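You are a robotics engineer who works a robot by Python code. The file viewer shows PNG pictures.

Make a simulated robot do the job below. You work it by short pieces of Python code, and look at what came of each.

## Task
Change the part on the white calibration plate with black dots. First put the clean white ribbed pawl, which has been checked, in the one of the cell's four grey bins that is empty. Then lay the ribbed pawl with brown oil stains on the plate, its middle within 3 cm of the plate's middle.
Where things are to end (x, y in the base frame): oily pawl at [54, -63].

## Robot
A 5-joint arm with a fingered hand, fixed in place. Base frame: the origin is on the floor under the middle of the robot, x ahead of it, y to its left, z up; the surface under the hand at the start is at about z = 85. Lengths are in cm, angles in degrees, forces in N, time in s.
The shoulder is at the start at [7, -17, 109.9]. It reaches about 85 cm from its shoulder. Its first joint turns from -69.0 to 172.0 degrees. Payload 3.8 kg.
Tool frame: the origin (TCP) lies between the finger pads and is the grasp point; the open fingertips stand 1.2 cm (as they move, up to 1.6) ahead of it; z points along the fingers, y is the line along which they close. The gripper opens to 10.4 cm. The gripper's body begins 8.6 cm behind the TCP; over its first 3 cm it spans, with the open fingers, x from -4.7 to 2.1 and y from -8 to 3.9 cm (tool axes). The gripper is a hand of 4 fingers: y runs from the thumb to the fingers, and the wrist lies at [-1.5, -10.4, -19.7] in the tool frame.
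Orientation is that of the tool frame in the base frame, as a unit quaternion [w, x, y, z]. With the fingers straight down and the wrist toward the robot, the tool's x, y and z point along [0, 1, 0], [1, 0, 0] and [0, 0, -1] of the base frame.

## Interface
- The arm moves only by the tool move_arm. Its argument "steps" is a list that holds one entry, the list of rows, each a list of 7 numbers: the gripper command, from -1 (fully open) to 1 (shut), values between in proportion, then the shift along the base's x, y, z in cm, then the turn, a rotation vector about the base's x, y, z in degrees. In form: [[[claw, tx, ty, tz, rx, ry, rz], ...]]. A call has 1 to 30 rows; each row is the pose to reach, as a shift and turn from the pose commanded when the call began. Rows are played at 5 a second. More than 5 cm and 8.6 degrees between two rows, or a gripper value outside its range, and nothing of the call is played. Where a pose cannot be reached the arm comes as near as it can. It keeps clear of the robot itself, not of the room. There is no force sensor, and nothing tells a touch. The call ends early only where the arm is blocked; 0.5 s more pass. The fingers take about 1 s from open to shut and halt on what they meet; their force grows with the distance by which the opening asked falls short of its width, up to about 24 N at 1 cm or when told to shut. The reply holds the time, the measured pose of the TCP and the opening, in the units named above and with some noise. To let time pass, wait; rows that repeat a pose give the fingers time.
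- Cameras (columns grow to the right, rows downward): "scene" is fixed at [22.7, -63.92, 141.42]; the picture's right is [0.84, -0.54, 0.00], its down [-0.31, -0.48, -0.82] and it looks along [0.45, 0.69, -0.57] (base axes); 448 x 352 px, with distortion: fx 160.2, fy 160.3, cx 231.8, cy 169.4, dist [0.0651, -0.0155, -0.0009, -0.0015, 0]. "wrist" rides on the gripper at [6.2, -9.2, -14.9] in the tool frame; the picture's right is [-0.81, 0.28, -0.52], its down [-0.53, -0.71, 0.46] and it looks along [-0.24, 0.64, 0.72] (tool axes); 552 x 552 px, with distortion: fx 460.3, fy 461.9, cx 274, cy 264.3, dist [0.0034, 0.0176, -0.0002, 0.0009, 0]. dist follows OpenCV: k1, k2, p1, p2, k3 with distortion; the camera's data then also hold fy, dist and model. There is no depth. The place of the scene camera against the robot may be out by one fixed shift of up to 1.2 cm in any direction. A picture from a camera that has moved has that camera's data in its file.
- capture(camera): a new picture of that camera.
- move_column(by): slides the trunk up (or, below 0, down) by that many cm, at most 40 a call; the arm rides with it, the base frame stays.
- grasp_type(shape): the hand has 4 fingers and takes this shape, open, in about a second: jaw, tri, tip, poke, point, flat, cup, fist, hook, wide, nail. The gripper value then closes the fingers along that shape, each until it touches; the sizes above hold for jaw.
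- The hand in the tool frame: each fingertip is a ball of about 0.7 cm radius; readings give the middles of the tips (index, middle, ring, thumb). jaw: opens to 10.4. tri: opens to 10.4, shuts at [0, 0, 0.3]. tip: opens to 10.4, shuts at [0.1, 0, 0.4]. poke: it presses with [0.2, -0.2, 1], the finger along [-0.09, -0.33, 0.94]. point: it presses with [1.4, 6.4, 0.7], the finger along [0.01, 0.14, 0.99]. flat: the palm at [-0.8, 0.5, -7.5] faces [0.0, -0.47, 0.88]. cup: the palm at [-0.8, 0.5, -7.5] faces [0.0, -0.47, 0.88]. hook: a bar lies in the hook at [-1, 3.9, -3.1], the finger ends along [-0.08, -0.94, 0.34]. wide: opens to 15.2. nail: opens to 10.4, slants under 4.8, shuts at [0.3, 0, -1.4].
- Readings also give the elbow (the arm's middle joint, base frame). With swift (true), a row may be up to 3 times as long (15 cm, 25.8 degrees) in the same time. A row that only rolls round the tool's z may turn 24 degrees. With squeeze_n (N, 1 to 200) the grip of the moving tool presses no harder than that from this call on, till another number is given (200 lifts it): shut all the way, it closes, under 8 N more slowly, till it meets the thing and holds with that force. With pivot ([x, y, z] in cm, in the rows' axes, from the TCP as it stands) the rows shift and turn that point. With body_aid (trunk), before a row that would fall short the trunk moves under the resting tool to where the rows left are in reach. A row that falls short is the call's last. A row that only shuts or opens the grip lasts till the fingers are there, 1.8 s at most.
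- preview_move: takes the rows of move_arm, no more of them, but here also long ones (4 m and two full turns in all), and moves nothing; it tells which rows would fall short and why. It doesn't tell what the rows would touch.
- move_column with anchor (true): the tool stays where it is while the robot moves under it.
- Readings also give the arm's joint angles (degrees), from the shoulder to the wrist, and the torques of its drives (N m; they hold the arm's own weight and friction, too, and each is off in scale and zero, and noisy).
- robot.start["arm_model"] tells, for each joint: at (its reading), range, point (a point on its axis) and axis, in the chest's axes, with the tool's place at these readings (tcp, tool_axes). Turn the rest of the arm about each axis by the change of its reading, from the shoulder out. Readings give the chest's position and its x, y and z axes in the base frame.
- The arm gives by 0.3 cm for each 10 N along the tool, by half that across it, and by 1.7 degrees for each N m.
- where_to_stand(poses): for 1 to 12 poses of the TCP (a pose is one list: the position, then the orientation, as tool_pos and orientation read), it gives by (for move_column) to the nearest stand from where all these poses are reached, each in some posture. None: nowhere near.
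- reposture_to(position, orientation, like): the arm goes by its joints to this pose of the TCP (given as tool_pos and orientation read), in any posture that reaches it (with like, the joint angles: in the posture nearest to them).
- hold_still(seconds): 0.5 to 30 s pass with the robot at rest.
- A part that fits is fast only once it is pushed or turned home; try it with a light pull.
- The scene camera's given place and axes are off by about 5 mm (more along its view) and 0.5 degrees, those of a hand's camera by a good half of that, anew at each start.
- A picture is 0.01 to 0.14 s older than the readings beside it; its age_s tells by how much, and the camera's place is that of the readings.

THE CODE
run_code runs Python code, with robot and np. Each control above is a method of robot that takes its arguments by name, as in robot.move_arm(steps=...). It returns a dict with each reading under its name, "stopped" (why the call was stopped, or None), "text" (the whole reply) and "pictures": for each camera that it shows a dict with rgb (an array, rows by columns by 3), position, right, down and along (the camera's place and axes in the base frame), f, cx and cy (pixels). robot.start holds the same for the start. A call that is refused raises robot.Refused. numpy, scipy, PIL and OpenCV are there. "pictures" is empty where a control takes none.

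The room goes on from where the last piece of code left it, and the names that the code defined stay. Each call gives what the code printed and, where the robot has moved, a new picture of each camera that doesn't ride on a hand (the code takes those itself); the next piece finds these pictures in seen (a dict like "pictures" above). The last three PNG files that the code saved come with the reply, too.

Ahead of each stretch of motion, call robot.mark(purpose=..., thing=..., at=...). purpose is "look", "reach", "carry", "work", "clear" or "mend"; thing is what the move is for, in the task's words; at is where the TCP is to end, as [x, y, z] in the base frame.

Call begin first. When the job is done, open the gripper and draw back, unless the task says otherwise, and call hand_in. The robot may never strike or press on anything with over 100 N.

Request:
begin()

```text
The code runs in /workdir/runs/start0.
clock: 0.0
tool_pos: [62.46, -28.0, 131.83]
orientation: [0.0, 0.707, 0.707, -0.001]
finger_gap: 10.37
shape: jaw
fingertips: [[0.62, 5.77, 0.28], [-1.09, 5.91, 0.37], [-2.89, 5.91, -0.01], [0.04, -5.94, 0.21]]
joint angles: [126.9, 11.5, 0.0, 12.7, 0.0, -102.7, -11.5]
joint torques: [13.81, -5.56, 0.28, 4.67, 0.13, 0.65, 0.07]
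elbow: [32.0, -23.77, 132.2]
trunk travel left (down, up): [-55.2, 38.8]
chest position: [-0.01, 0.03, 109.96]
chest axes: [[1.0, 0.0, -0.0001], [0.0, 1.0, 0.0002], [0.0001, -0.0002, 1.0]]
at 0 s; pictures: scene
```

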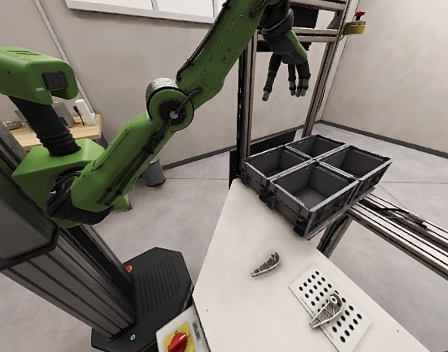

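```python
from PIL import Image
import cv2, json
print({k:v for k,v in robot.start.items() if k not in ('pictures','text')})
s=robot.capture(camera='scene'); w=robot.capture(camera='wrist')
ps=s['pictures']['scene']; pw=w['pictures']['wrist']
for p in (ps,pw): print({k:v for k,v in p.items() if k!='rgb'})
Image.fromarray(ps['rgb']).resize((1344,1056),Image.LANCZOS).save('s0.png')
Image.fromarray(pw['rgb']).resize((1104,1104),Image.LANCZOS).save('w0.png')
```

```text
{'stopped': None, 'clock': 0.0, 'tool_pos': [62.46, -28.0, 131.83], 'orientation': [0.0, 0.707, 0.707, -0.001], 'finger_gap': 10.37, 'shape': 'jaw', 'fingertips': [[0.62, 5.77, 0.28], [-1.09, 5.91, 0.37], [-2.89, 5.91, -0.01], [0.04, -5.94, 0.21]], 'joint angles': [126.9, 11.5, 0.0, 12.7, 0.0, -102.7, -11.5], 'joint torques': [13.81, -5.56, 0.28, 4.67, 0.13, 0.65, 0.07], 'elbow': [32.0, -23.77, 132.2], 'trunk travel left (down, up)': [-55.2, 38.8], 'chest position': [-0.01, 0.03, 109.96], 'chest axes': [[1.0, 0.0, -0.0001], [0.0, 1.0, 0.0002], [0.0001, -0.0002, 1.0]], 'arm_model': {'at': [126.93, 11.54, 0.0, 12.74, 0.0, -102.67, -11.54], 'range': [[-66.0, 170.0], [-23.0, 147.0], [0.0, 0.0], [2.0, 144.0], [0.0, 0.0], [-115.0, 115.0], [-172.0, 172.0]], 'point': [[6.99, -10.02, 0.01], [6.99, -16.94, 0.01], [14.97, -18.97, 6.01], [31.8, -23.72, 22.37], [39.78, -25.62, 27.25], [51.95, -29.38, 41.72], [55.26, -29.38, 37.33]], 'axis': [[0.0, -1.0, 0.0002], [0.6009, -0.0001, -0.7993], [0.0, 0.0, 0.0], [-0.1598, -0.9798, -0.12], [0.0, 0.0, 0.0], [-0.1598, -0.9798, -0.12], [0.6018, -0.0004, -0.7986]], 'slides': [False, False, False, False, False, False, False], 'tcp': [62.4, -27.89, 21.99], 'tool_axes': [[0.0001, 1.0, -0.0004], [1.0, -0.0001, 0.0], [0.0, -0.0004, -1.0]]}}
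{'position': array([ 22.7 , -63.92, 141.42]), 'right': array([ 0.8419, -0.5397,  0.    ]), 'down': array([-0.3052, -0.4761, -0.8247]), 'along': array([ 0.4451,  0.6943, -0.5655]), 'f': 160.2, 'cx': 231.8, 'cy': 169.4, 'fy': 160.3, 'dist': array([ 0.0651, -0.0155, -0.0009, -0.0015,  0.    ]), 'model': 'radial', 'age_s': 0.09}
{'position': array([ 53.24, -21.73, 146.76]), 'right': array([ 0.275 , -0.8109,  0.5167]), 'down': array([-0.7127, -0.5326, -0.4565]), 'along': array([ 0.6453, -0.2427, -0.7244]), 'f': 460.3, 'cx': 274.0, 'cy': 264.3, 'fy': 461.9, 'dist': array([ 0.0034,  0.0176, -0.0002,  0.0009,  0.    ]), 'model': 'radial', 'age_s': 0.106}
at 0 s; pictures: s0.png, w0.png
```

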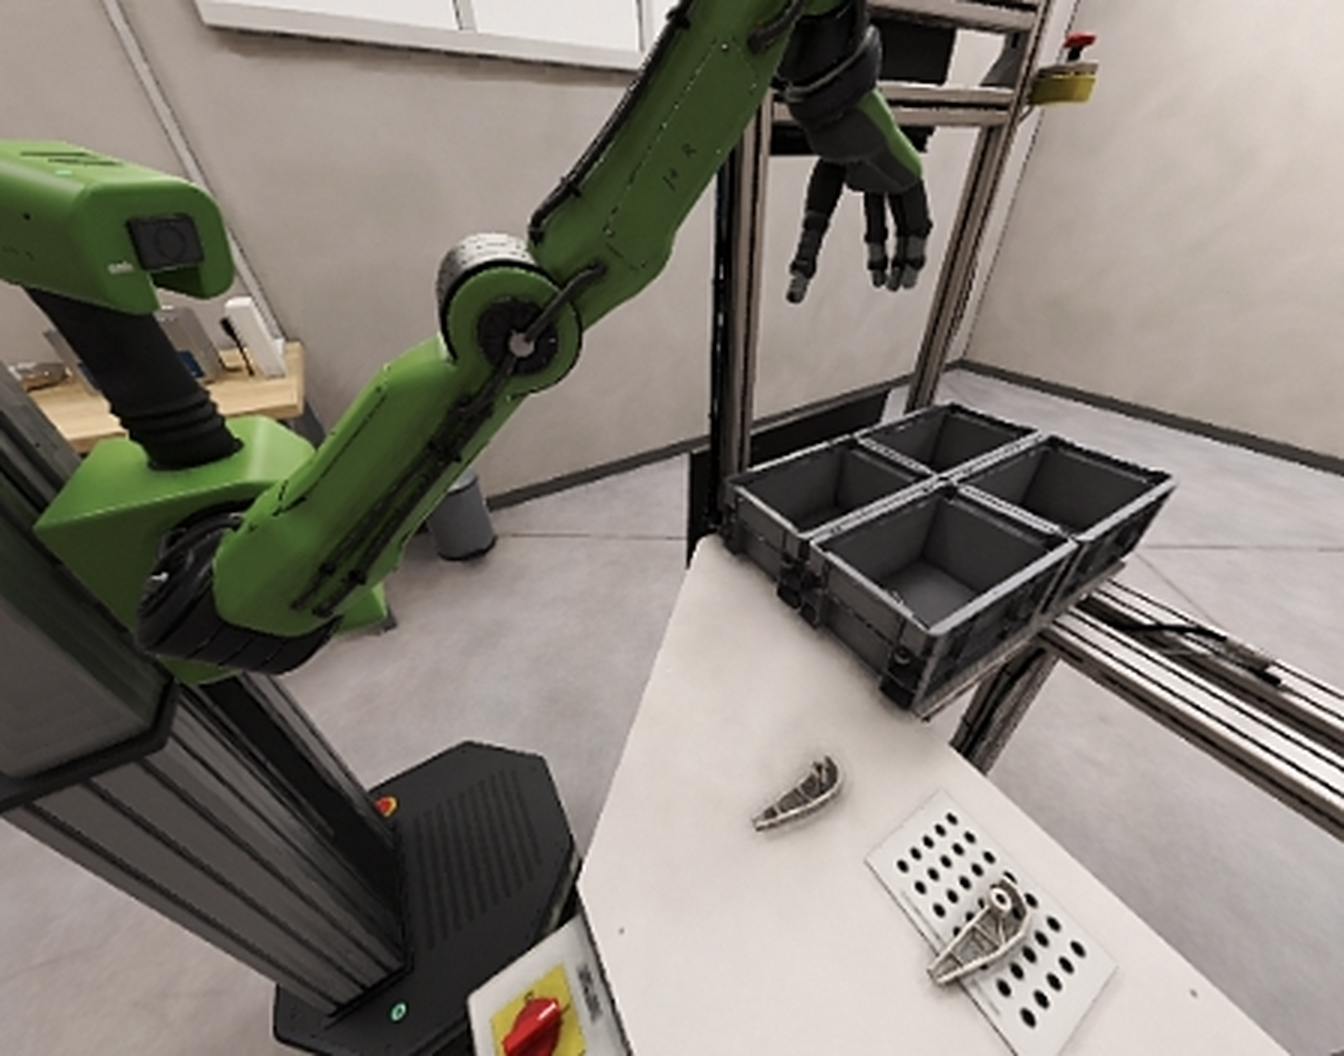

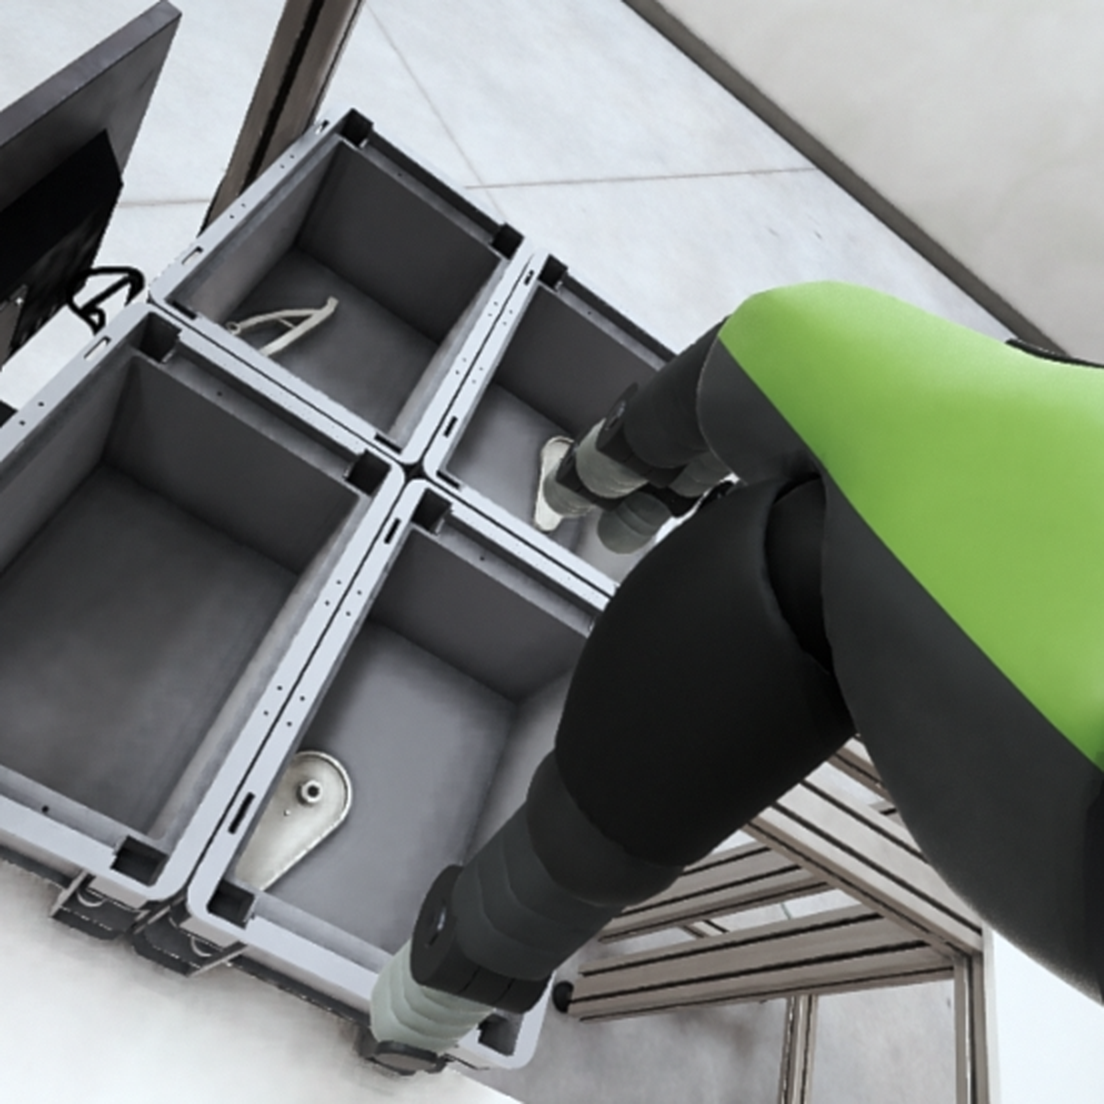

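```python
from scipy.spatial.transform import Rotation as R
def K(p): return np.array([[p['f'],0,p['cx']],[0,p.get('fy',p['f']),p['cy']],[0,0,1.]])
def ray(p,u,v):
    x=cv2.undistortPointsIter(np.array([[[u,v]]],float),K(p),np.array(p['dist'],float),None,None,(3,100,1e-9))[0,0]
    d=x[0]*p['right']+x[1]*p['down']+p['along']; return d/np.linalg.norm(d)
def onz(p,u,v,z):
    d=ray(p,u,v); return p['position']+d*(z-p['position'][2])/d[2]
def proj(p,P):
    P=np.atleast_2d(np.array(P,float))-p['position']
    c=np.stack([P@p['right'],P@p['down'],P@p['along']],1)
    return cv2.projectPoints(c,np.zeros(3),np.zeros(3),K(p),np.array(p['dist'],float))[0][:,0]
def tri(obs):
    A=np.zeros((3,3));b=np.zeros(3)
    for p,u,v in obs:
        d=ray(p,u,v);M=np.eye(3)-np.outer(d,d);A+=M;b+=M@p['position']
    X=np.linalg.solve(A,b)
    return X,[np.linalg.norm(np.cross(X-p['position'],ray(p,u,v))) for p,u,v in obs]
def crop(p,x0,y0,x1,y1,k,name):
    Image.fromarray(p['rgb'][y0:y1,x0:x1]).resize(((x1-x0)*k,(y1-y0)*k),Image.BICUBIC).save(name)
def S(u,v,k=3): return ((u+.5)/k-.5,(v+.5)/k-.5)
np.set_printoptions(precision=2,suppress=True)
for n,a,b in [('center',(948,481),(413,470)),('nearmid',(808,541),(172,905)),('nearR',(935,636),(520,1065)),('farL',(948,404),(352,110)),('leftmid',(852,437),(148,300)),('farmid',(1043,433),(540,248))]:
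    print(n,tri([(ps,*S(*a)),(pw,*S(*b,2))]))
for n,a in [('plate',(866,858)),('plate',(943,790)),('plate',(1117,965)),('clean tip',(935,975)),('clean hub',(1002,898)),('oily tip',(757,825)),('oily hub',(826,768))]:
    print(n,onz(ps,*S(*a),85),onz(ps,*S(*a),87))
crop(ps,235,235,385,352,8,'c0.png')
crop(ps,225,120,400,250,7,'c1.png')
```

```text
center (array([ 94.3 , -27.79,  99.24]), [np.float64(0.9067949561416189), np.float64(0.9067949561415982)])
nearmid (array([ 63.93, -27.45,  99.65]), [np.float64(0.5524773956463831), np.float64(0.5524773956463788)])
nearR (array([ 64.29, -47.07,  99.13]), [np.float64(0.5174755151885704), np.float64(0.5174755151885538)])
farL (array([121.4 ,  -9.24, 100.3 ]), [np.float64(0.5779214524762991), np.float64(0.5779214524763315)])
leftmid (array([93.19, -8.47, 99.95]), [np.float64(0.596188548677893), np.float64(0.5961885486778882)])
farmid (array([121.73, -27.91, 100.57]), [np.float64(0.8024367833819156), np.float64(0.8024367833819251)])
plate [ 48.26 -55.34  85.  ] [ 47.36 -55.64  87.  ]
plate [ 60.48 -55.48  85.  ] [ 59.14 -55.78  87.  ]
plate [ 60.28 -71.7   85.  ] [ 58.95 -71.42  87.  ]
clean tip [ 46.61 -64.    85.  ] [ 45.77 -64.    87.  ]
clean hub [ 56.54 -64.08  85.  ] [ 55.34 -64.07  87.  ]
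oily tip [ 40.91 -47.34  85.  ] [ 40.26 -47.93  87.  ]
oily hub [ 51.27 -47.03  85.  ] [ 50.26 -47.63  87.  ]
at 0 s; pictures: c0.png, c1.png
```

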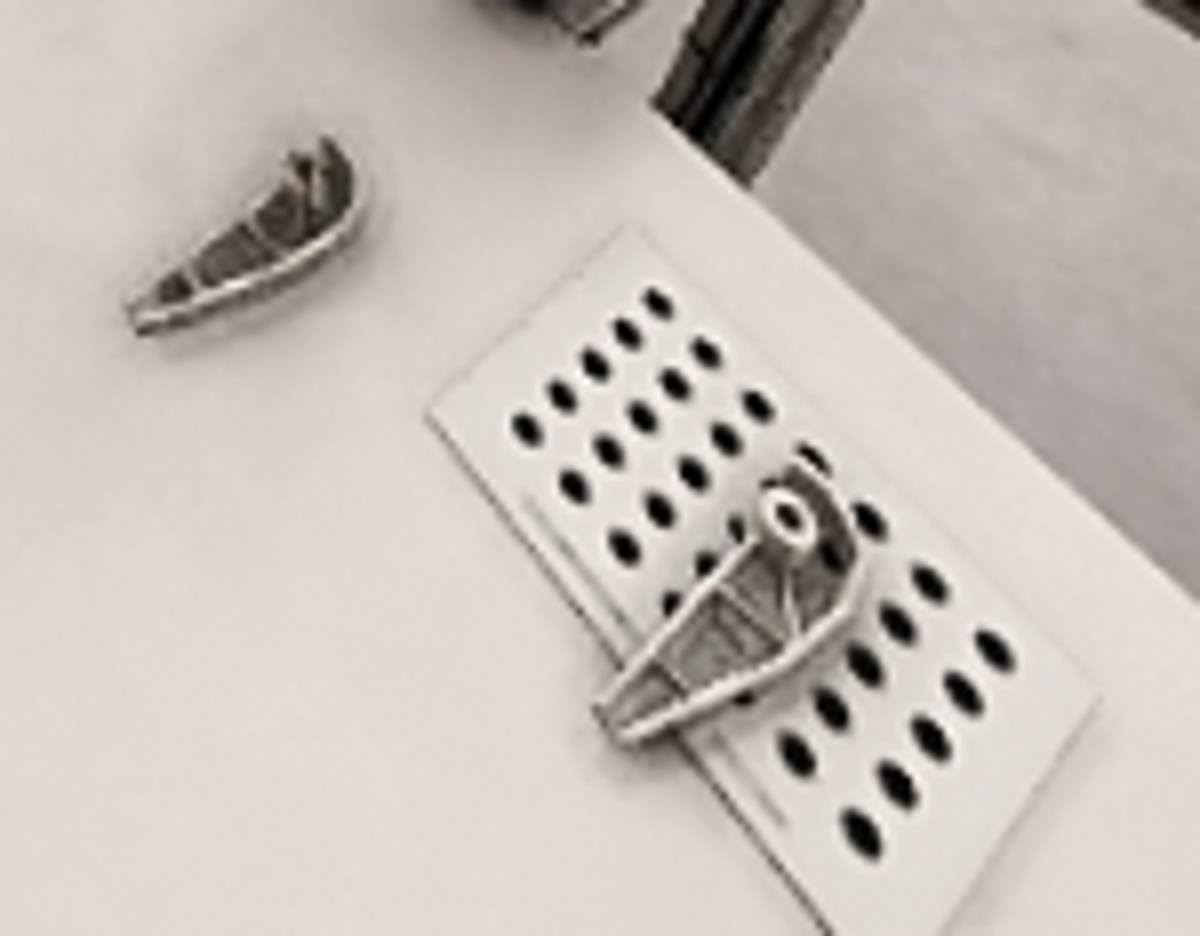

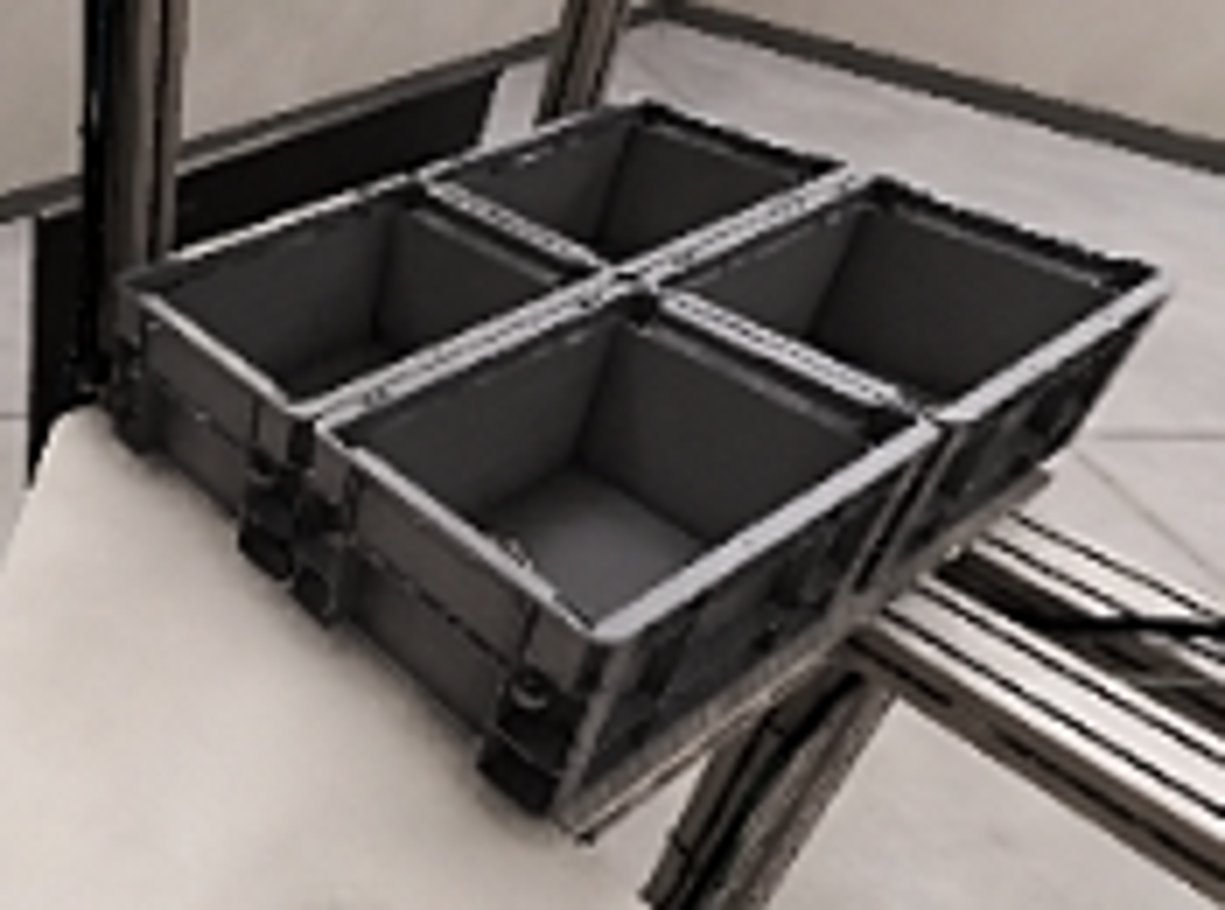

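```python
from scipy.optimize import least_squares
am=robot.start['arm_model']; idx=[0,1,3,5,6]
q0=np.array(am['at'])[idx]; rng=np.array(am['range'])[idx]
PT=np.array(am['point'])[idx]; AX=np.array(am['axis'])[idx]; AX/=np.linalg.norm(AX,axis=1)[:,None]
T0=np.array(am['tcp']); R0=R.from_matrix(np.array(am['tool_axes']).T).as_matrix()
def fk(q,h,full=False):
    Rm=np.eye(3);t=np.zeros(3);pts=[]
    for i in range(5):
        pts.append(Rm@PT[i]+t+[0,0,h])
        Ri=R.from_rotvec(AX[i]*np.radians(q[i]-q0[i])).as_matrix()
        t=Rm@(PT[i]-Ri@PT[i])+t; Rm=Rm@Ri
    out=(Rm@T0+t+[0,0,h],Rm@R0)
    return out+(np.array(pts),) if full else out
def Ryaw(yaw,ty=0,tx=0):
    # yaw about base z from the start pose; ty about tool y; tx about tool x
    return R.from_euler('z',yaw,degrees=True).as_matrix()@np.array([[0,1,0],[1,0,0],[0,0,-1.]])@R.from_euler('YX',[ty,tx],degrees=True).as_matrix()
def ik6(P,Rm,n=25,seed=0):
    rs=np.random.RandomState(seed);sols=[]
    lo=np.r_[rng[:,0],54.8];hi=np.r_[rng[:,1],148.7]
    for k in range(n):
        x0=lo+(hi-lo)*rs.rand(6)
        def f(x):
            p,r=fk(x[:5],x[5]);return np.r_[p-P,R.from_matrix(r@Rm.T).as_rotvec()*30]
        o=least_squares(f,x0,bounds=(lo,hi),max_nfev=60)
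        if o.cost<1e-3 and not any(np.abs(o.x-s).max()<2 for s in sols): sols.append(o.x)
    return sols
print(fk(q0,109.96,True))
for P in [(52,-64,86.5),(46,-47,86.5),(78.6,-17.7,89)]:
    for yaw in [-120,-90,-60,-30,0,30,60,90]:
        sols=ik6(np.array(P),Ryaw(yaw),10)
        print(P,yaw,[ (np.round(s,0),np.round(fk(s[:5],s[5],True)[2][2],0)) for s in sols])
```

```text
(array([ 62.4 , -27.89, 131.95]), array([[ 0.,  1., -0.],
       [ 1., -0., -0.],
       [-0.,  0., -1.]]), array([[  6.99, -10.02, 109.97],
       [  6.99, -16.94, 109.97],
       [ 31.8 , -23.72, 132.33],
       [ 51.95, -29.38, 151.68],
       [ 55.26, -29.38, 147.29]]))
(52, -64, 86.5) -120 []
(52, -64, 86.5) -90 []
(52, -64, 86.5) -60 [(array([  78.,   49.,   58., -104.,   15.,   88.]), array([ 30., -42.,  87.]))]
(52, -64, 86.5) -30 [(array([106.,  46.,  32., -98., -19.,  80.]), array([ 29., -42.,  89.]))]
(52, -64, 86.5) 0 [(array([-53., 119.,  47.,  43., 119., 107.]), array([ 22., -47., 115.]))]
(52, -64, 86.5) 30 []
(52, -64, 86.5) 60 []
(52, -64, 86.5) 90 []
(46, -47, 86.5) -120 []
(46, -47, 86.5) -90 [(array([  18.,   38.,  101., -115.,   79.,  120.]), array([ 18., -38.,  96.]))]
(46, -47, 86.5) -60 [(array([  3.,  33.,  83., -68.,  64., 139.]), array([ 11., -35., 110.]))]
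(46, -47, 86.5) -30 []
(46, -47, 86.5) 0 [(array([-53., 111.,  96.,  -6., 111., 124.]), array([ 18., -49., 129.]))]
(46, -47, 86.5) 30 [(array([-50., 111.,  85.,  23.,  87., 121.]), array([ 18., -49., 126.]))]
(46, -47, 86.5) 60 [(array([-50., 118.,  73.,  54.,  70., 115.]), array([ 21., -47., 123.])), (array([-28., 137.,  35., 105.,  95.,  76.]), array([ 21., -40.,  96.]))]
(46, -47, 86.5) 90 [(array([-54., 128.,  58.,  81.,  50., 108.]), array([ 26., -44., 118.])), (array([-40., 136.,  39., 111.,  64.,  86.]), array([ 25., -41., 103.]))]
(78.6, -17.7, 89) -120 []
(78.6, -17.7, 89) -90 []
(78.6, -17.7, 89) -60 []
(78.6, -17.7, 89) -30 []
(78.6, -17.7, 89) 0 []
(78.6, -17.7, 89) 30 []
(78.6, -17.7, 89) 60 []
(78.6, -17.7, 89) 90 []
at 0 s; pictures: none, as the robot has not moved
```

```python
import time
def rot(a,th):
    c,s=np.cos(th),np.sin(th);x,y,z=a
    return np.array([[c+x*x*(1-c),x*y*(1-c)-z*s,x*z*(1-c)+y*s],[y*x*(1-c)+z*s,c+y*y*(1-c),y*z*(1-c)-x*s],[z*x*(1-c)-y*s,z*y*(1-c)+x*s,c+z*z*(1-c)]])
def fk(q,h,full=False):
    Rm=np.eye(3);t=np.array([0,0,float(h)]);pts=[]
    for i in range(5):
        pts.append(Rm@PT[i]+t)
        Ri=rot(AX[i],np.radians(q[i]-q0[i]))
        t=Rm@(PT[i]-Ri@PT[i])+t; Rm=Rm@Ri
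    out=(Rm@T0+t,Rm@R0)
    return out+(np.array(pts),) if full else out
lo=np.r_[rng[:,0]+2,56];hi=np.r_[rng[:,1]-2,147]
def ikt(P,yaw,n=12,seed=0,wx=1.,wy=0.5):
    rs=np.random.RandomState(seed);sols=[]
    for k in range(n):
        x0=np.r_[lo+(hi-lo)*rs.rand(6),0,0]
        def f(x):
            p,r=fk(x[:5],x[5]);return np.r_[p-P,((r-Ryaw(yaw,x[6],x[7]))*20).ravel(),x[6]*0.01*wy,x[7]*0.01*wx]
        o=least_squares(f,x0,bounds=(np.r_[lo,-60,-60],np.r_[hi,60,60]),max_nfev=60)
        if np.abs(o.fun[:12]).max()<0.15 and not any(np.abs(o.x-s).max()<4 for s in sols): sols.append(o.x)
    return sols
t=time.time()
for P,yaws in [((52,-64,86.5),[-105,-90,-75,75,90,105]),((46,-47,86.5),[-105,-90,-75,75,90,105]),((76,-17.7,88),[-120,-90,-60,-30,0,30,60,90,120])]:
    for yaw in yaws:
        sols=ikt(np.array(P),yaw,10)
        print(P,yaw)
        for s in sols: 
            pts=fk(s[:5],s[5],True)[2]
            print('    ',np.round(s,0),'elb',np.round(pts[2]),'wr',np.round(pts[3]))
print(time.time()-t)
print('post',onz(ps,*S(735,520),85),onz(ps,*S(705,540),85),onz(ps,*S(580,880),85),onz(ps,*S(925,725),85),onz(ps,*S(1280,1050),85),onz(ps,*S(630,1050),85))
```

```text
(52, -64, 86.5) -105
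     [ 43.  45.  58. -93.  78. 116.   8.   2.] elb [ 25. -41. 100.] wr [ 50. -54. 106.]
     [ -64.  116.   81.  -30. -137.  119.   51.   14.] elb [ 21. -48. 122.] wr [ 36. -54.  99.]
     [ -64.  126.    4.   88. -131.   91.   24.   45.] elb [ 26. -44.  97.] wr [ 41. -68. 105.]
(52, -64, 86.5) -90
     [ 42.  45.  57. -89.  62. 116.   1.   0.] elb [ 25. -41. 101.] wr [ 50. -54. 106.]
     [ -64.  126.    4.   86. -144.   91.   26.   37.] elb [ 26. -44.  97.] wr [ 41. -67. 106.]
     [ -64.  116.   77.  -20. -150.  120.   42.    7.] elb [ 21. -48. 123.] wr [ 37. -56. 101.]
     [ 29.  42.  55. -70.  77. 127.   9.  -4.] elb [ 22. -40. 107.] wr [ 47. -52. 105.]
(52, -64, 86.5) -75
     [ 29.  44.  60. -72.  58. 124.  -1.  -7.] elb [ 22. -40. 104.] wr [ 48. -52. 105.]
     [  63.   49.   63. -103.   35.   97.    0.    0.] elb [ 28. -43.  89.] wr [ 48. -54. 106.]
     [ -64.  127.    4.   84. -157.   91.   26.   28.] elb [ 26. -44.  98.] wr [ 41. -67. 106.]
     [ 38.  39.  32. -54.  55. 133.  -0.  -0.] elb [ 26. -38. 114.] wr [ 48. -54. 106.]
     [ -64.  116.   72.  -10. -165.  120.   33.    3.] elb [ 22. -47. 124.] wr [ 38. -58. 103.]
     [ 21.  42.  56. -53.  73. 131.  11. -10.] elb [ 19. -40. 109.] wr [ 44. -52. 104.]
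     [ 37.  41.  47. -70.  52. 127.  -4.  -1.] elb [ 25. -39. 108.] wr [ 49. -54. 106.]
(52, -64, 86.5) 75
     [-45. 122.  36.  72.  46.  96. -31.  14.] elb [ 22. -46. 107.] wr [ 41. -67. 106.]
     [ 118.   46.    4.  -97. -122.   85.  -25.   28.] elb [ 26. -41.  99.] wr [ 44. -62. 107.]
     [ 18.  35.  36.  -3. -61. 138. -60.  53.] elb [ 18. -36. 113.] wr [ 38. -51.  98.]
(52, -64, 86.5) 90
     [-50. 124.  33.  76.  35.  97. -30.  22.] elb [ 23. -45. 107.] wr [ 42. -66. 106.]
     [ 110.   46.    4.  -99. -136.   91.  -17.   33.] elb [ 28. -41. 102.] wr [ 47. -62. 108.]
(52, -64, 86.5) 105
     [-61. 127.  26.  81.  24. 101. -22.  29.] elb [ 26. -44. 108.] wr [ 45. -65. 108.]
     [ 102.   46.    4.  -99. -150.   97.   -9.   36.] elb [ 30. -41. 105.] wr [ 49. -62. 109.]
(46, -47, 86.5) -105
     [  16.   35.   94. -111.   96.  125.    5.    3.] elb [ 17. -37. 100.] wr [ 45. -37. 107.]
     [ 17.  29.  71. -93.  95. 137.   1.   9.] elb [ 18. -34. 110.] wr [ 46. -40. 108.]
     [ -64.  118.  116.  -63. -136.  121.   50.   17.] elb [ 23. -47. 126.] wr [ 30. -38.  99.]
     [  4.  36.  98. -93. 111. 130.  20.   5.] elb [ 12. -37. 102.] wr [ 40. -36. 105.]
(46, -47, 86.5) -90
     [  15.   37.   98. -109.   82.  124.    1.    1.] elb [ 17. -37.  98.] wr [ 44. -37. 106.]
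     [ 20.  26.  47. -67.  81. 147.  -1.  13.] elb [ 20. -32. 119.] wr [ 45. -41. 108.]
     [ -25.  142.    4.  108. -126.   56.   47.   50.] elb [ 21. -38.  79.] wr [ 30. -56.  99.]
     [ 11.  34.  89. -95.  86. 131.   3.   3.] elb [ 15. -36. 104.] wr [ 43. -38. 107.]
     [ -64.  117.  113.  -55. -149.  123.   42.    9.] elb [ 22. -47. 127.] wr [ 31. -40. 101.]
     [  1.  37.  98. -85. 100. 131.  17.   1.] elb [ 10. -37. 104.] wr [ 39. -37. 105.]
(46, -47, 86.5) -75
     [  7.  36.  94. -91.  74. 130.   0.  -0.] elb [ 13. -37. 103.] wr [ 42. -37. 106.]
     [ 10.  28.  62. -60.  74. 146.   5.   7.] elb [ 15. -33. 117.] wr [ 41. -40. 107.]
     [ -25.  142.    4.  106. -136.   56.   50.   38.] elb [ 21. -38.  79.] wr [ 30. -55. 100.]
     [  6.  35.  91. -86.  75. 133.   1.   1.] elb [ 13. -36. 105.] wr [ 42. -38. 106.]
     [ -64.  117.  109.  -47. -164.  125.   33.    4.] elb [ 22. -47. 129.] wr [ 32. -41. 103.]
     [-12.  46. 106. -66. 107. 129.  28.  -5.] elb [  5. -41. 105.] wr [ 33. -38. 102.]
(46, -47, 86.5) 75
     [-50. 114.  79.  45.  45. 118. -16.   1.] elb [ 19. -48. 125.] wr [ 40. -56. 106.]
     [-32. 135.  39. 107.  80.  81.  -0.   0.] elb [ 22. -41. 100.] wr [ 45. -57. 106.]
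     [  74.   29.    4. -113. -105.  117.   34.   36.] elb [ 36. -34. 112.] wr [ 60. -47. 104.]
     [-51. 123.  66.  68.  61. 111.  -0.   0.] elb [ 23. -45. 121.] wr [ 45. -57. 106.]
     [-46. 104.  88.  28.  30. 121. -29.   3.] elb [ 15. -50. 125.] wr [ 35. -54. 105.]
(46, -47, 86.5) 90
     [-40. 136.  39. 111.  64.  86.  -0.   0.] elb [ 25. -41. 103.] wr [ 47. -57. 106.]
     [  73.   29.    4. -113. -117.  119.   34.   28.] elb [ 36. -33. 113.] wr [ 60. -47. 104.]
     [-54. 128.  58.  81.  50. 108.  -0.   0.] elb [ 26. -44. 118.] wr [ 47. -57. 106.]
     [-45.  99.  88.  31.  11. 121. -40.   9.] elb [ 13. -50. 123.] wr [ 34. -54. 104.]
(46, -47, 86.5) 105
     [-49. 136.  38. 113.  46.  93.  -0.  -2.] elb [ 27. -41. 106.] wr [ 50. -57. 106.]
     [  71.   28.    4. -113. -130.  120.   33.   20.] elb [ 36. -33. 113.] wr [ 60. -47. 104.]
     [-60. 132.  52.  90.  38. 108.  -0.  -0.] elb [ 28. -42. 117.] wr [ 50. -57. 106.]
     [-43.  93.  90.  26.  -8. 122. -50.  21.] elb [ 10. -51. 121.] wr [ 31. -54. 102.]
(76, -17.7, 88) -120
     [ 83.   3.  13. -87. 117. 111.   8.  41.] elb [ 41. -18. 109.] wr [ 69. -20. 109.]
(76, -17.7, 88) -90
     [ 68.   3.  31. -81.  87. 117.  17.  35.] elb [ 40. -19. 107.] wr [ 68. -20. 109.]
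(76, -17.7, 88) -60
     [ 71.   4.  63. -96.  63.  97.  32.  16.] elb [ 40. -19.  88.] wr [ 62. -20. 106.]
     [ 54.   4.  64. -81.  64. 112.  32.  16.] elb [ 36. -19.  95.] wr [ 63. -20. 106.]
(76, -17.7, 88) -30
     [ 88.   3.  44. -94.  33.  88.  19.   4.] elb [ 41. -19.  90.] wr [ 64. -20. 107.]
     [ 57.   3.  57. -76.  33. 114.  18.   3.] elb [ 37. -19.  98.] wr [ 64. -20. 107.]
(76, -17.7, 88) 0
     [ 29.   3.  53.  11.  24. 124.  21. -57.] elb [ 26. -19.  96.] wr [ 54. -20.  89.]
     [105.   2.  13. -80.  -2.  86.  -1.   0.] elb [ 39. -18.  97.] wr [ 66. -19. 108.]
     [ 57.   2.  34. -55.  -2. 126.  -2.   0.] elb [ 37. -18. 110.] wr [ 66. -19. 108.]
     [ 69.   2.  52. -84.  -2. 105.  -2.   0.] elb [ 40. -18.  96.] wr [ 66. -19. 108.]
(76, -17.7, 88) 30
     [ 98.  -0.  26. -86. -36.  86. -21.   5.] elb [ 40. -17.  94.] wr [ 65. -17. 108.]
     [ 61.  -0.  52. -75. -36. 113. -21.   4.] elb [ 38. -17.  99.] wr [ 65. -17. 108.]
(76, -17.7, 88) 60
     [ 83.  -1.  48. -92. -64.  93. -34.  18.] elb [ 41. -16.  91.] wr [ 65. -16. 107.]
     [ 58.  -1.  55. -75. -65. 115. -34.  18.] elb [ 37. -16.  99.] wr [ 65. -16. 107.]
(76, -17.7, 88) 90
     [ 77.  -2.  19. -75. -88. 113. -22.  36.] elb [ 41. -16. 109.] wr [ 69. -15. 109.]
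(76, -17.7, 88) 120
     [  83.   -2.   13.  -80. -117.  110.  -14.   44.] elb [ 41. -15. 109.] wr [ 69. -14. 109.]
15.694154739379883
post [71.57 -2.07 85.  ] [62.91 -4.23 85.  ] [ 23.69 -41.72  85.  ] [ 65.46 -49.72  85.  ] [ 65.27 -80.78  85.  ] [ 23.08 -53.96  85.  ]
at 0 s; pictures: none, as the robot has not moved
```

```python
def top(p,x0,x1,y0,y1,z,k=40,name=None,grid=2,marks=()):
    # picture: right = -y, up = +x
    W=int((y1-y0)*k);H=int((x1-x0)*k)
    yy,xx=np.meshgrid(y1-(np.arange(W)+.5)/k,x1-(np.arange(H)+.5)/k)
    P=np.stack([xx,yy,np.full_like(xx,z)],-1).reshape(-1,3)-p['position']
    a=P@p['right']/(P@p['along']);b=P@p['down']/(P@p['along']);r2=a*a+b*b
    k1,k2,p1,p2,k3=p['dist'];g=1+k1*r2+k2*r2*r2+k3*r2**3
    u=(a*g+2*p1*a*b+p2*(r2+2*a*a))*p['f']+p['cx'];v=(b*g+p1*(r2+2*b*b)+2*p2*a*b)*p['fy']+p['cy']
    im=cv2.remap(p['rgb'],u.reshape(H,W).astype('f4'),v.reshape(H,W).astype('f4'),cv2.INTER_CUBIC)
    ov=im.copy()
    for x in range(int(np.ceil(x0/grid))*grid,int(x1)+1,grid):
        r=int((x1-x)*k);cv2.line(ov,(0,r),(W,r),(0,120,255),1);cv2.putText(im,str(x),(2,r-2),0,0.5,(255,0,0),1);cv2.putText(ov,str(x),(2,r-2),0,0.5,(255,0,0),1)
    for y in range(int(np.ceil(y0/grid))*grid,int(y1)+1,grid):
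        c=int((y1-y)*k);cv2.line(ov,(c,0),(c,H),(0,120,255),1);cv2.putText(im,str(y),(c+2,14),0,0.5,(255,0,0),1);cv2.putText(ov,str(y),(c+2,14),0,0.5,(255,0,0),1)
    im=cv2.addWeighted(im,0.65,ov,0.35,0)
    for m in marks: cv2.circle(im,(int((y1-m[1])*k),int((x1-m[0])*k)),int(0.7*k),(255,0,0),1)
    if name: Image.fromarray(im).save(name)
    return im
caps=[robot.capture(camera='scene')['pictures']['scene'] for i in range(6)]
ps=dict(caps[0]);ps['rgb']=np.mean([c['rgb'] for c in caps],0).round().astype('u1')
top(ps,36,64,-74,-40,86.8,36,'t0.png');
top(pw,58,100,-50,0,99.7,22,'t1.png',grid=4);
top(ps,58,100,-50,0,99.7,22,'t2.png',grid=4);
```

```text
at 0 s; pictures: t0.png, t1.png, t2.png
```

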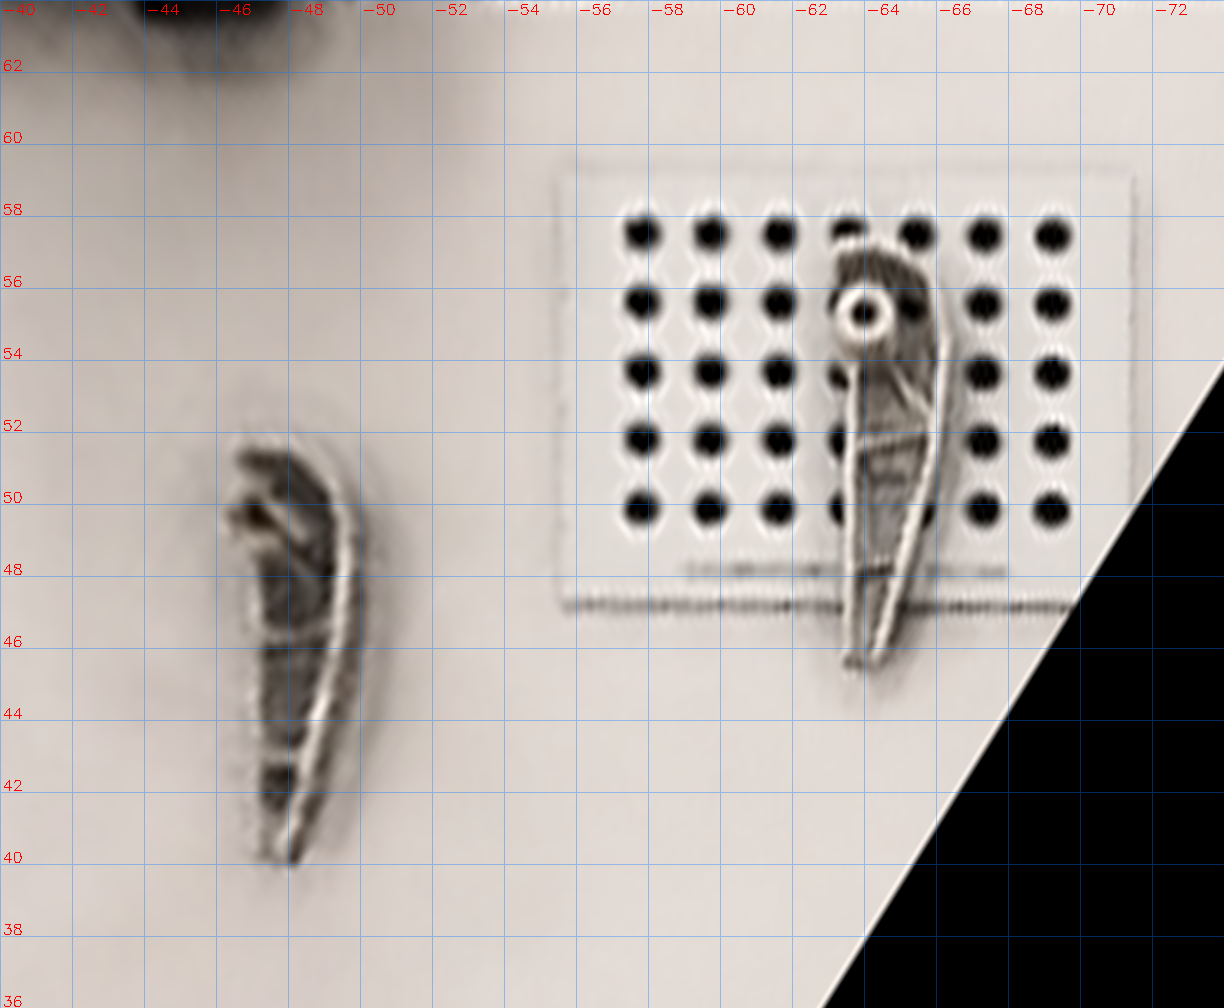

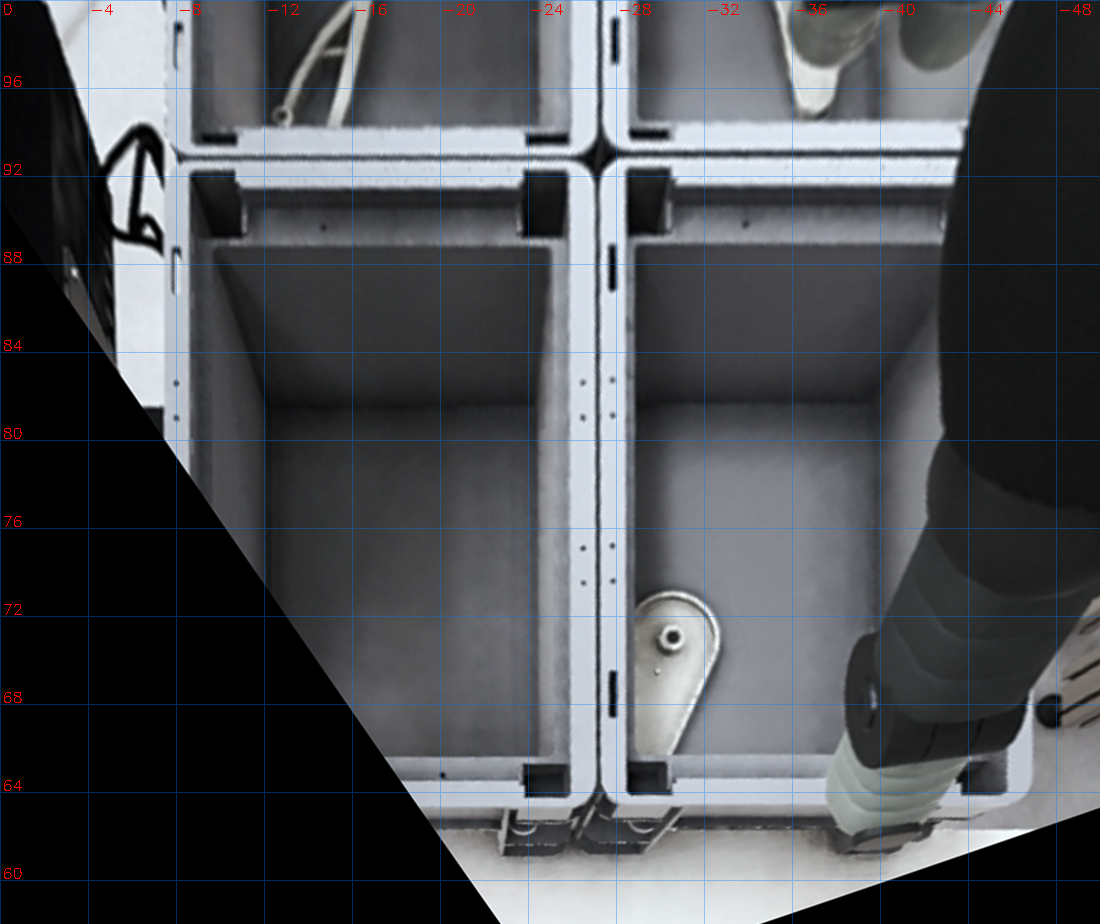

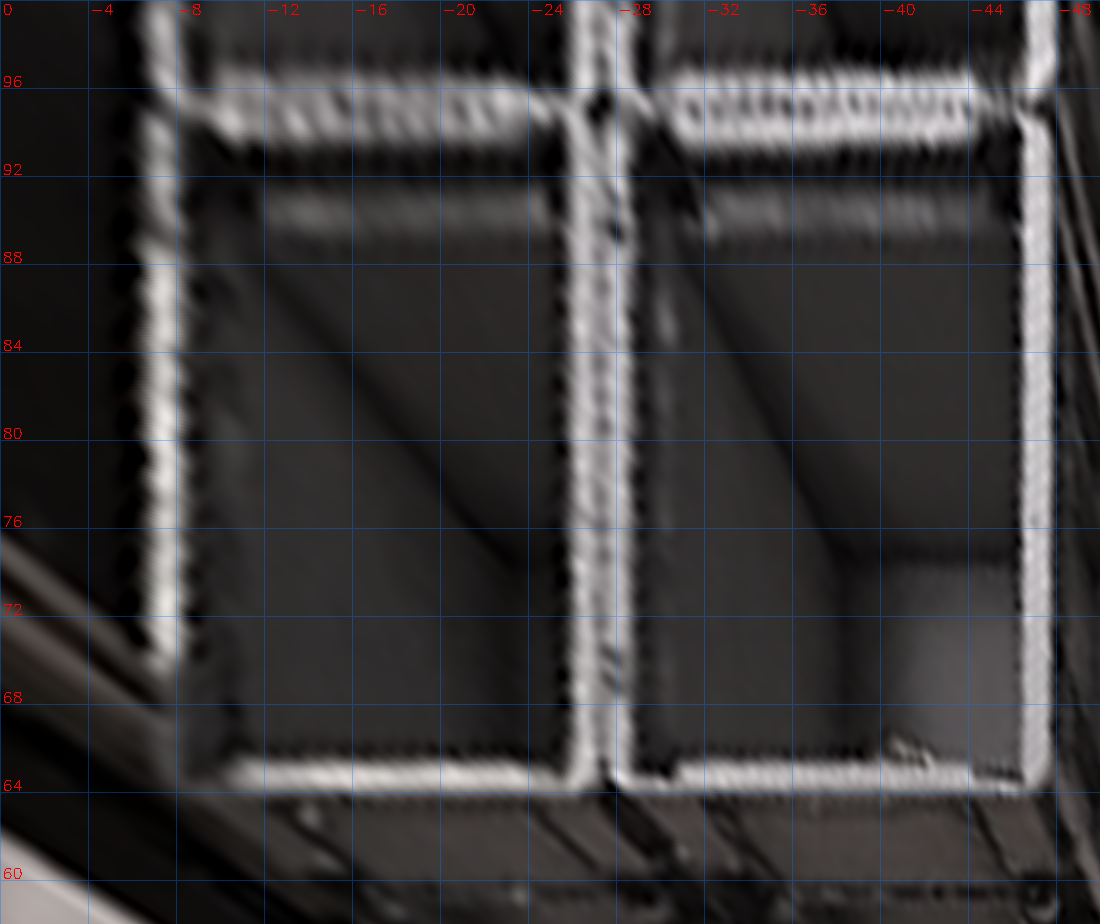

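```python
def ikh(P,yaw,h,qi,wy=1.,wx=1.,ty0=0,tx0=0):
    def f(x):
        p,r=fk(x[:5],h);return np.r_[(p-P)*3,((r-Ryaw(yaw,x[5],x[6]))*60).ravel(),(x[5]-ty0)*0.01*wy,(x[6]-tx0)*0.01*wx]
    o=least_squares(f,np.r_[np.clip(qi,lo[:5]+.01,hi[:5]-.01),0,0],bounds=(np.r_[lo[:5],-60,-60],np.r_[hi[:5],60,60]),max_nfev=200)
    return o.x,np.abs(o.fun[:12]).max()
np.set_printoptions(precision=1,suppress=True,linewidth=150)
for name,P,yaw,qi in [('clean',(52.3,-64.7,86.2),-93,[42,45,57,-89,62]),('cleanup',(52.3,-64.7,96),-93,[62,45,57,-99,42]),('oily',(46.7,-48.3,86),-93,[15,37,98,-109,82]),('oily up',(46.7,-48.3,96),-93,[25,37,98,-109,72]),('plate',(54.8,-63,86.2),-93,[42,45,57,-89,62]),('bin',(78,-17.3,86.6),0,[57,2,34,-55,-2]),('binup',(78,-17.3,105),0,[77,2,34,-75,-2])]:
    print(name)
    for h in [110,114,118,122,126,130,134]:
        x,e=ikh(np.array(P),yaw,h,qi);pts=fk(x[:5],h,True)[2]
        print('  ',h,x,round(e,2),'elb',pts[2],'wr',pts[3])
```

```text
clean
   110 [ 49.3  46.9  57.4 -94.9  60.6   3.1   1.7] 0.0 elb [ 26.5 -41.7  97.1] wr [ 50.2 -54.7 106.1]
   114 [ 46.1  45.7  54.8 -90.5  62.8   2.5   1.5] 0.0 elb [ 26.1 -41.2  99.7] wr [ 50.5 -54.7 106.1]
   118 [ 43.8  44.4  51.2 -85.2  65.    2.5   1.7] 0.0 elb [ 25.9 -40.7 102.5] wr [ 50.5 -54.7 106.1]
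   122 [ 42.3  42.9  46.1 -79.   66.9   3.    2.2] 0.0 elb [ 25.9 -40.1 105.6] wr [ 50.3 -54.9 106.2]
   126 [ 42.1  41.4  39.2 -71.3  68.5   4.2   3.1] 0.0 elb [ 26.3 -39.4 109.1] wr [ 49.8 -55.2 106.3]
   130 [ 43.1  40.   29.8 -61.3  69.9   6.4   4.1] 0.0 elb [ 26.9 -38.7 113. ] wr [ 49.  -55.5 106.3]
   134 [ 44.   38.6  19.3 -47.7  72.7  11.3   4.2] 0.0 elb [ 27.5 -38.1 117. ] wr [ 47.3 -55.5 106. ]
cleanup
   110 [  59.3   49.3   61.  -102.6   55.9    7.6    2.9] 0.0 elb [ 27.6 -42.7 101.2] wr [ 48.7 -55.  115.9]
   114 [  54.8   48.4   59.9 -100.    57.7    5.2    2.3] 0.0 elb [ 27.1 -42.3 103.5] wr [ 49.5 -54.9 115.9]
   118 [ 50.9  47.4  58.4 -96.6  59.7   3.6   1.8] 0.0 elb [ 26.7 -41.9 105.8] wr [ 50.1 -54.8 115.9]
   122 [ 47.5  46.3  56.1 -92.6  61.8   2.7   1.5] 0.0 elb [ 26.3 -41.5 108.3] wr [ 50.4 -54.7 115.9]
   126 [ 44.7  45.   52.9 -87.7  64.    2.4   1.6] 0.0 elb [ 26.  -40.9 111. ] wr [ 50.5 -54.7 115.9]
   130 [ 42.8  43.6  48.6 -81.9  66.    2.7   1.9] 0.0 elb [ 25.9 -40.3 114. ] wr [ 50.4 -54.8 116. ]
   134 [ 42.   42.1  42.6 -75.   67.8   3.6   2.6] 0.0 elb [ 26.1 -39.7 117.3] wr [ 50.1 -55.  116.1]
oily
   110 [  12.6   48.4  118.5 -113.   100.3   23.9  -10. ] 0.0 elb [ 14.8 -42.3  88.7] wr [ 38.9 -34.2 101.5]
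   114 [  14.3   44.4  111.6 -113.    92.7   15.2   -6.7] 0.0 elb [ 15.9 -40.7  91.2] wr [ 41.1 -35.3 103.4]
   118 [  17.2   40.5  102.6 -113.    85.1    6.1   -2.5] 0.0 elb [ 17.4 -39.   94.2] wr [ 43.7 -36.8 105. ]
   122 [  18.5   37.6   94.4 -110.6   81.5    0.5    1.1] 0.0 elb [ 18.3 -37.7  97.5] wr [ 45.6 -38.2 105.9]
   126 [  16.2   35.9   90.1 -104.4   83.5    0.9    2.3] 0.0 elb [ 17.5 -36.9 100.4] wr [ 45.4 -38.6 106.1]
   130 [ 14.8  34.2  84.9 -97.7  85.    1.3   3.8] 0.0 elb [ 17.  -36.  103.6] wr [ 45.2 -39.1 106.3]
   134 [ 14.2  32.3  78.4 -90.7  85.9   1.7   5.5] 0.0 elb [ 16.9 -35.1 106.9] wr [ 45.  -39.7 106.6]
oily up
   110 [  12.    58.5  130.  -113.   119.1   45.2  -15.6] 0.0 elb [ 13.6 -45.9  93.3] wr [ 35.  -32.3 106.3]
   114 [  11.6   54.6  126.2 -113.   111.8   36.8  -13.7] 0.0 elb [ 13.9 -44.6  95.3] wr [ 36.3 -32.9 108.5]
   118 [  12.1   50.5  121.4 -113.   104.1   28.2  -11.4] 0.0 elb [ 14.4 -43.1  97.5] wr [ 38.  -33.7 110.5]
   122 [  13.4   46.4  115.2 -113.    96.4   19.6   -8.4] 0.0 elb [ 15.3 -41.5  99.9] wr [ 40.  -34.7 112.5]
   126 [  15.6   42.4  107.4 -113.    88.9   10.7   -4.7] 0.0 elb [ 16.6 -39.8 102.7] wr [ 42.4 -36.  114.2]
   130 [  19.2   38.6   97.1 -113.    81.4    1.4    0.1] 0.0 elb [ 18.5 -38.1 105.9] wr [ 45.3 -37.8 115.7]
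   134 [  17.3   36.8   92.4 -107.5   82.6    0.7    1.7] 0.0 elb [ 17.9 -37.3 108.9] wr [ 45.5 -38.4 116. ]
plate
   110 [ 51.7  44.5  55.7 -93.6  62.4   6.1   3.7] 0.0 elb [ 27.8 -40.7  97.4] wr [ 51.6 -53.7 106.3]
   114 [ 48.8  43.4  52.8 -89.2  64.3   5.4   3.6] 0.0 elb [ 27.5 -40.3 100. ] wr [ 51.9 -53.7 106.3]
   118 [ 46.6  42.1  48.9 -83.8  66.2   5.3   3.8] 0.0 elb [ 27.3 -39.7 102.9] wr [ 51.9 -53.7 106.4]
   122 [ 45.4  40.8  43.5 -77.4  67.9   5.7   4.4] 0.0 elb [ 27.4 -39.1 106.1] wr [ 51.7 -53.9 106.4]
   126 [ 45.2  39.5  36.3 -69.3  69.3   6.9   5.1] 0.0 elb [ 27.7 -38.5 109.6] wr [ 51.3 -54.2 106.5]
   130 [ 45.9  38.2  27.  -58.8  71.    9.4   5.8] 0.0 elb [ 28.2 -37.9 113.6] wr [ 50.4 -54.4 106.4]
   134 [ 45.7  36.9  17.7 -44.8  74.5  14.9   5.4] 0.0 elb [ 28.5 -37.3 117.2] wr [ 48.5 -54.1 105.7]
bin
   110 [ 68.8   1.4  39.2 -71.   -1.6  -1.4   0.1] 0.0 elb [ 39.7 -17.7 100.5] wr [ 67.6 -18.3 106.4]
   114 [ 66.3   1.3  36.2 -65.6  -1.5  -1.5   0.1] 0.0 elb [ 39.3 -17.7 103.1] wr [ 67.6 -18.3 106.4]
   118 [ 65.4   1.3  30.2 -58.6  -1.5  -1.4   0.1] 0.0 elb [ 39.1 -17.7 106.6] wr [ 67.6 -18.3 106.4]
   122 [ 72.3   1.3   6.9 -42.2  -1.5  -1.3  -0.1] 0.0 elb [ 40.2 -17.7 114.5] wr [ 67.5 -18.3 106.3]
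   126 [ 65.9   1.3  10.9 -35.5  -1.5  -1.5  -4.3] 0.0 elb [ 39.2 -17.7 114.9] wr [ 66.1 -18.3 105.5]
   130 [ 60.4   1.2  11.  -22.9  -1.6  -1.8 -11.4] 0.0 elb [ 38.  -17.7 115.8] wr [ 63.9 -18.3 103.9]
   134 [ 51.3   1.2  11.    3.2  -2.2  -2.7 -28.4] 1.13 elb [ 35.3 -17.6 115.1] wr [ 59.  -18.2  99.3]
binup
   110 [ 94.7   1.4  19.8 -77.6  -1.8  -1.    0.1] 0.0 elb [ 40.6 -17.8 115.7] wr [ 67.6 -18.5 124.8]
   114 [ 85.6   1.4  31.8 -80.5  -1.8  -1.2   0.1] 0.0 elb [ 41.1 -17.8 114.4] wr [ 67.6 -18.4 124.8]
   118 [ 79.5   1.4  37.  -79.6  -1.7  -1.3   0.1] 0.0 elb [ 40.9 -17.8 114.8] wr [ 67.6 -18.4 124.8]
   122 [ 74.6   1.4  39.5 -77.2  -1.7  -1.4   0.1] 0.0 elb [ 40.5 -17.8 115.9] wr [ 67.6 -18.3 124.8]
   126 [ 70.7   1.4  39.9 -73.6  -1.6  -1.4   0.1] 0.0 elb [ 40.  -17.7 117.6] wr [ 67.6 -18.3 124.8]
   130 [ 67.7   1.3  38.3 -69.   -1.6  -1.5   0.1] 0.0 elb [ 39.5 -17.7 119.8] wr [ 67.6 -18.3 124.8]
   134 [ 65.7   1.3  34.3 -63.1  -1.5  -1.5   0.1] 0.0 elb [ 39.2 -17.7 122.8] wr [ 67.6 -18.3 124.8]
at 0 s; pictures: none, as the robot has not moved
```

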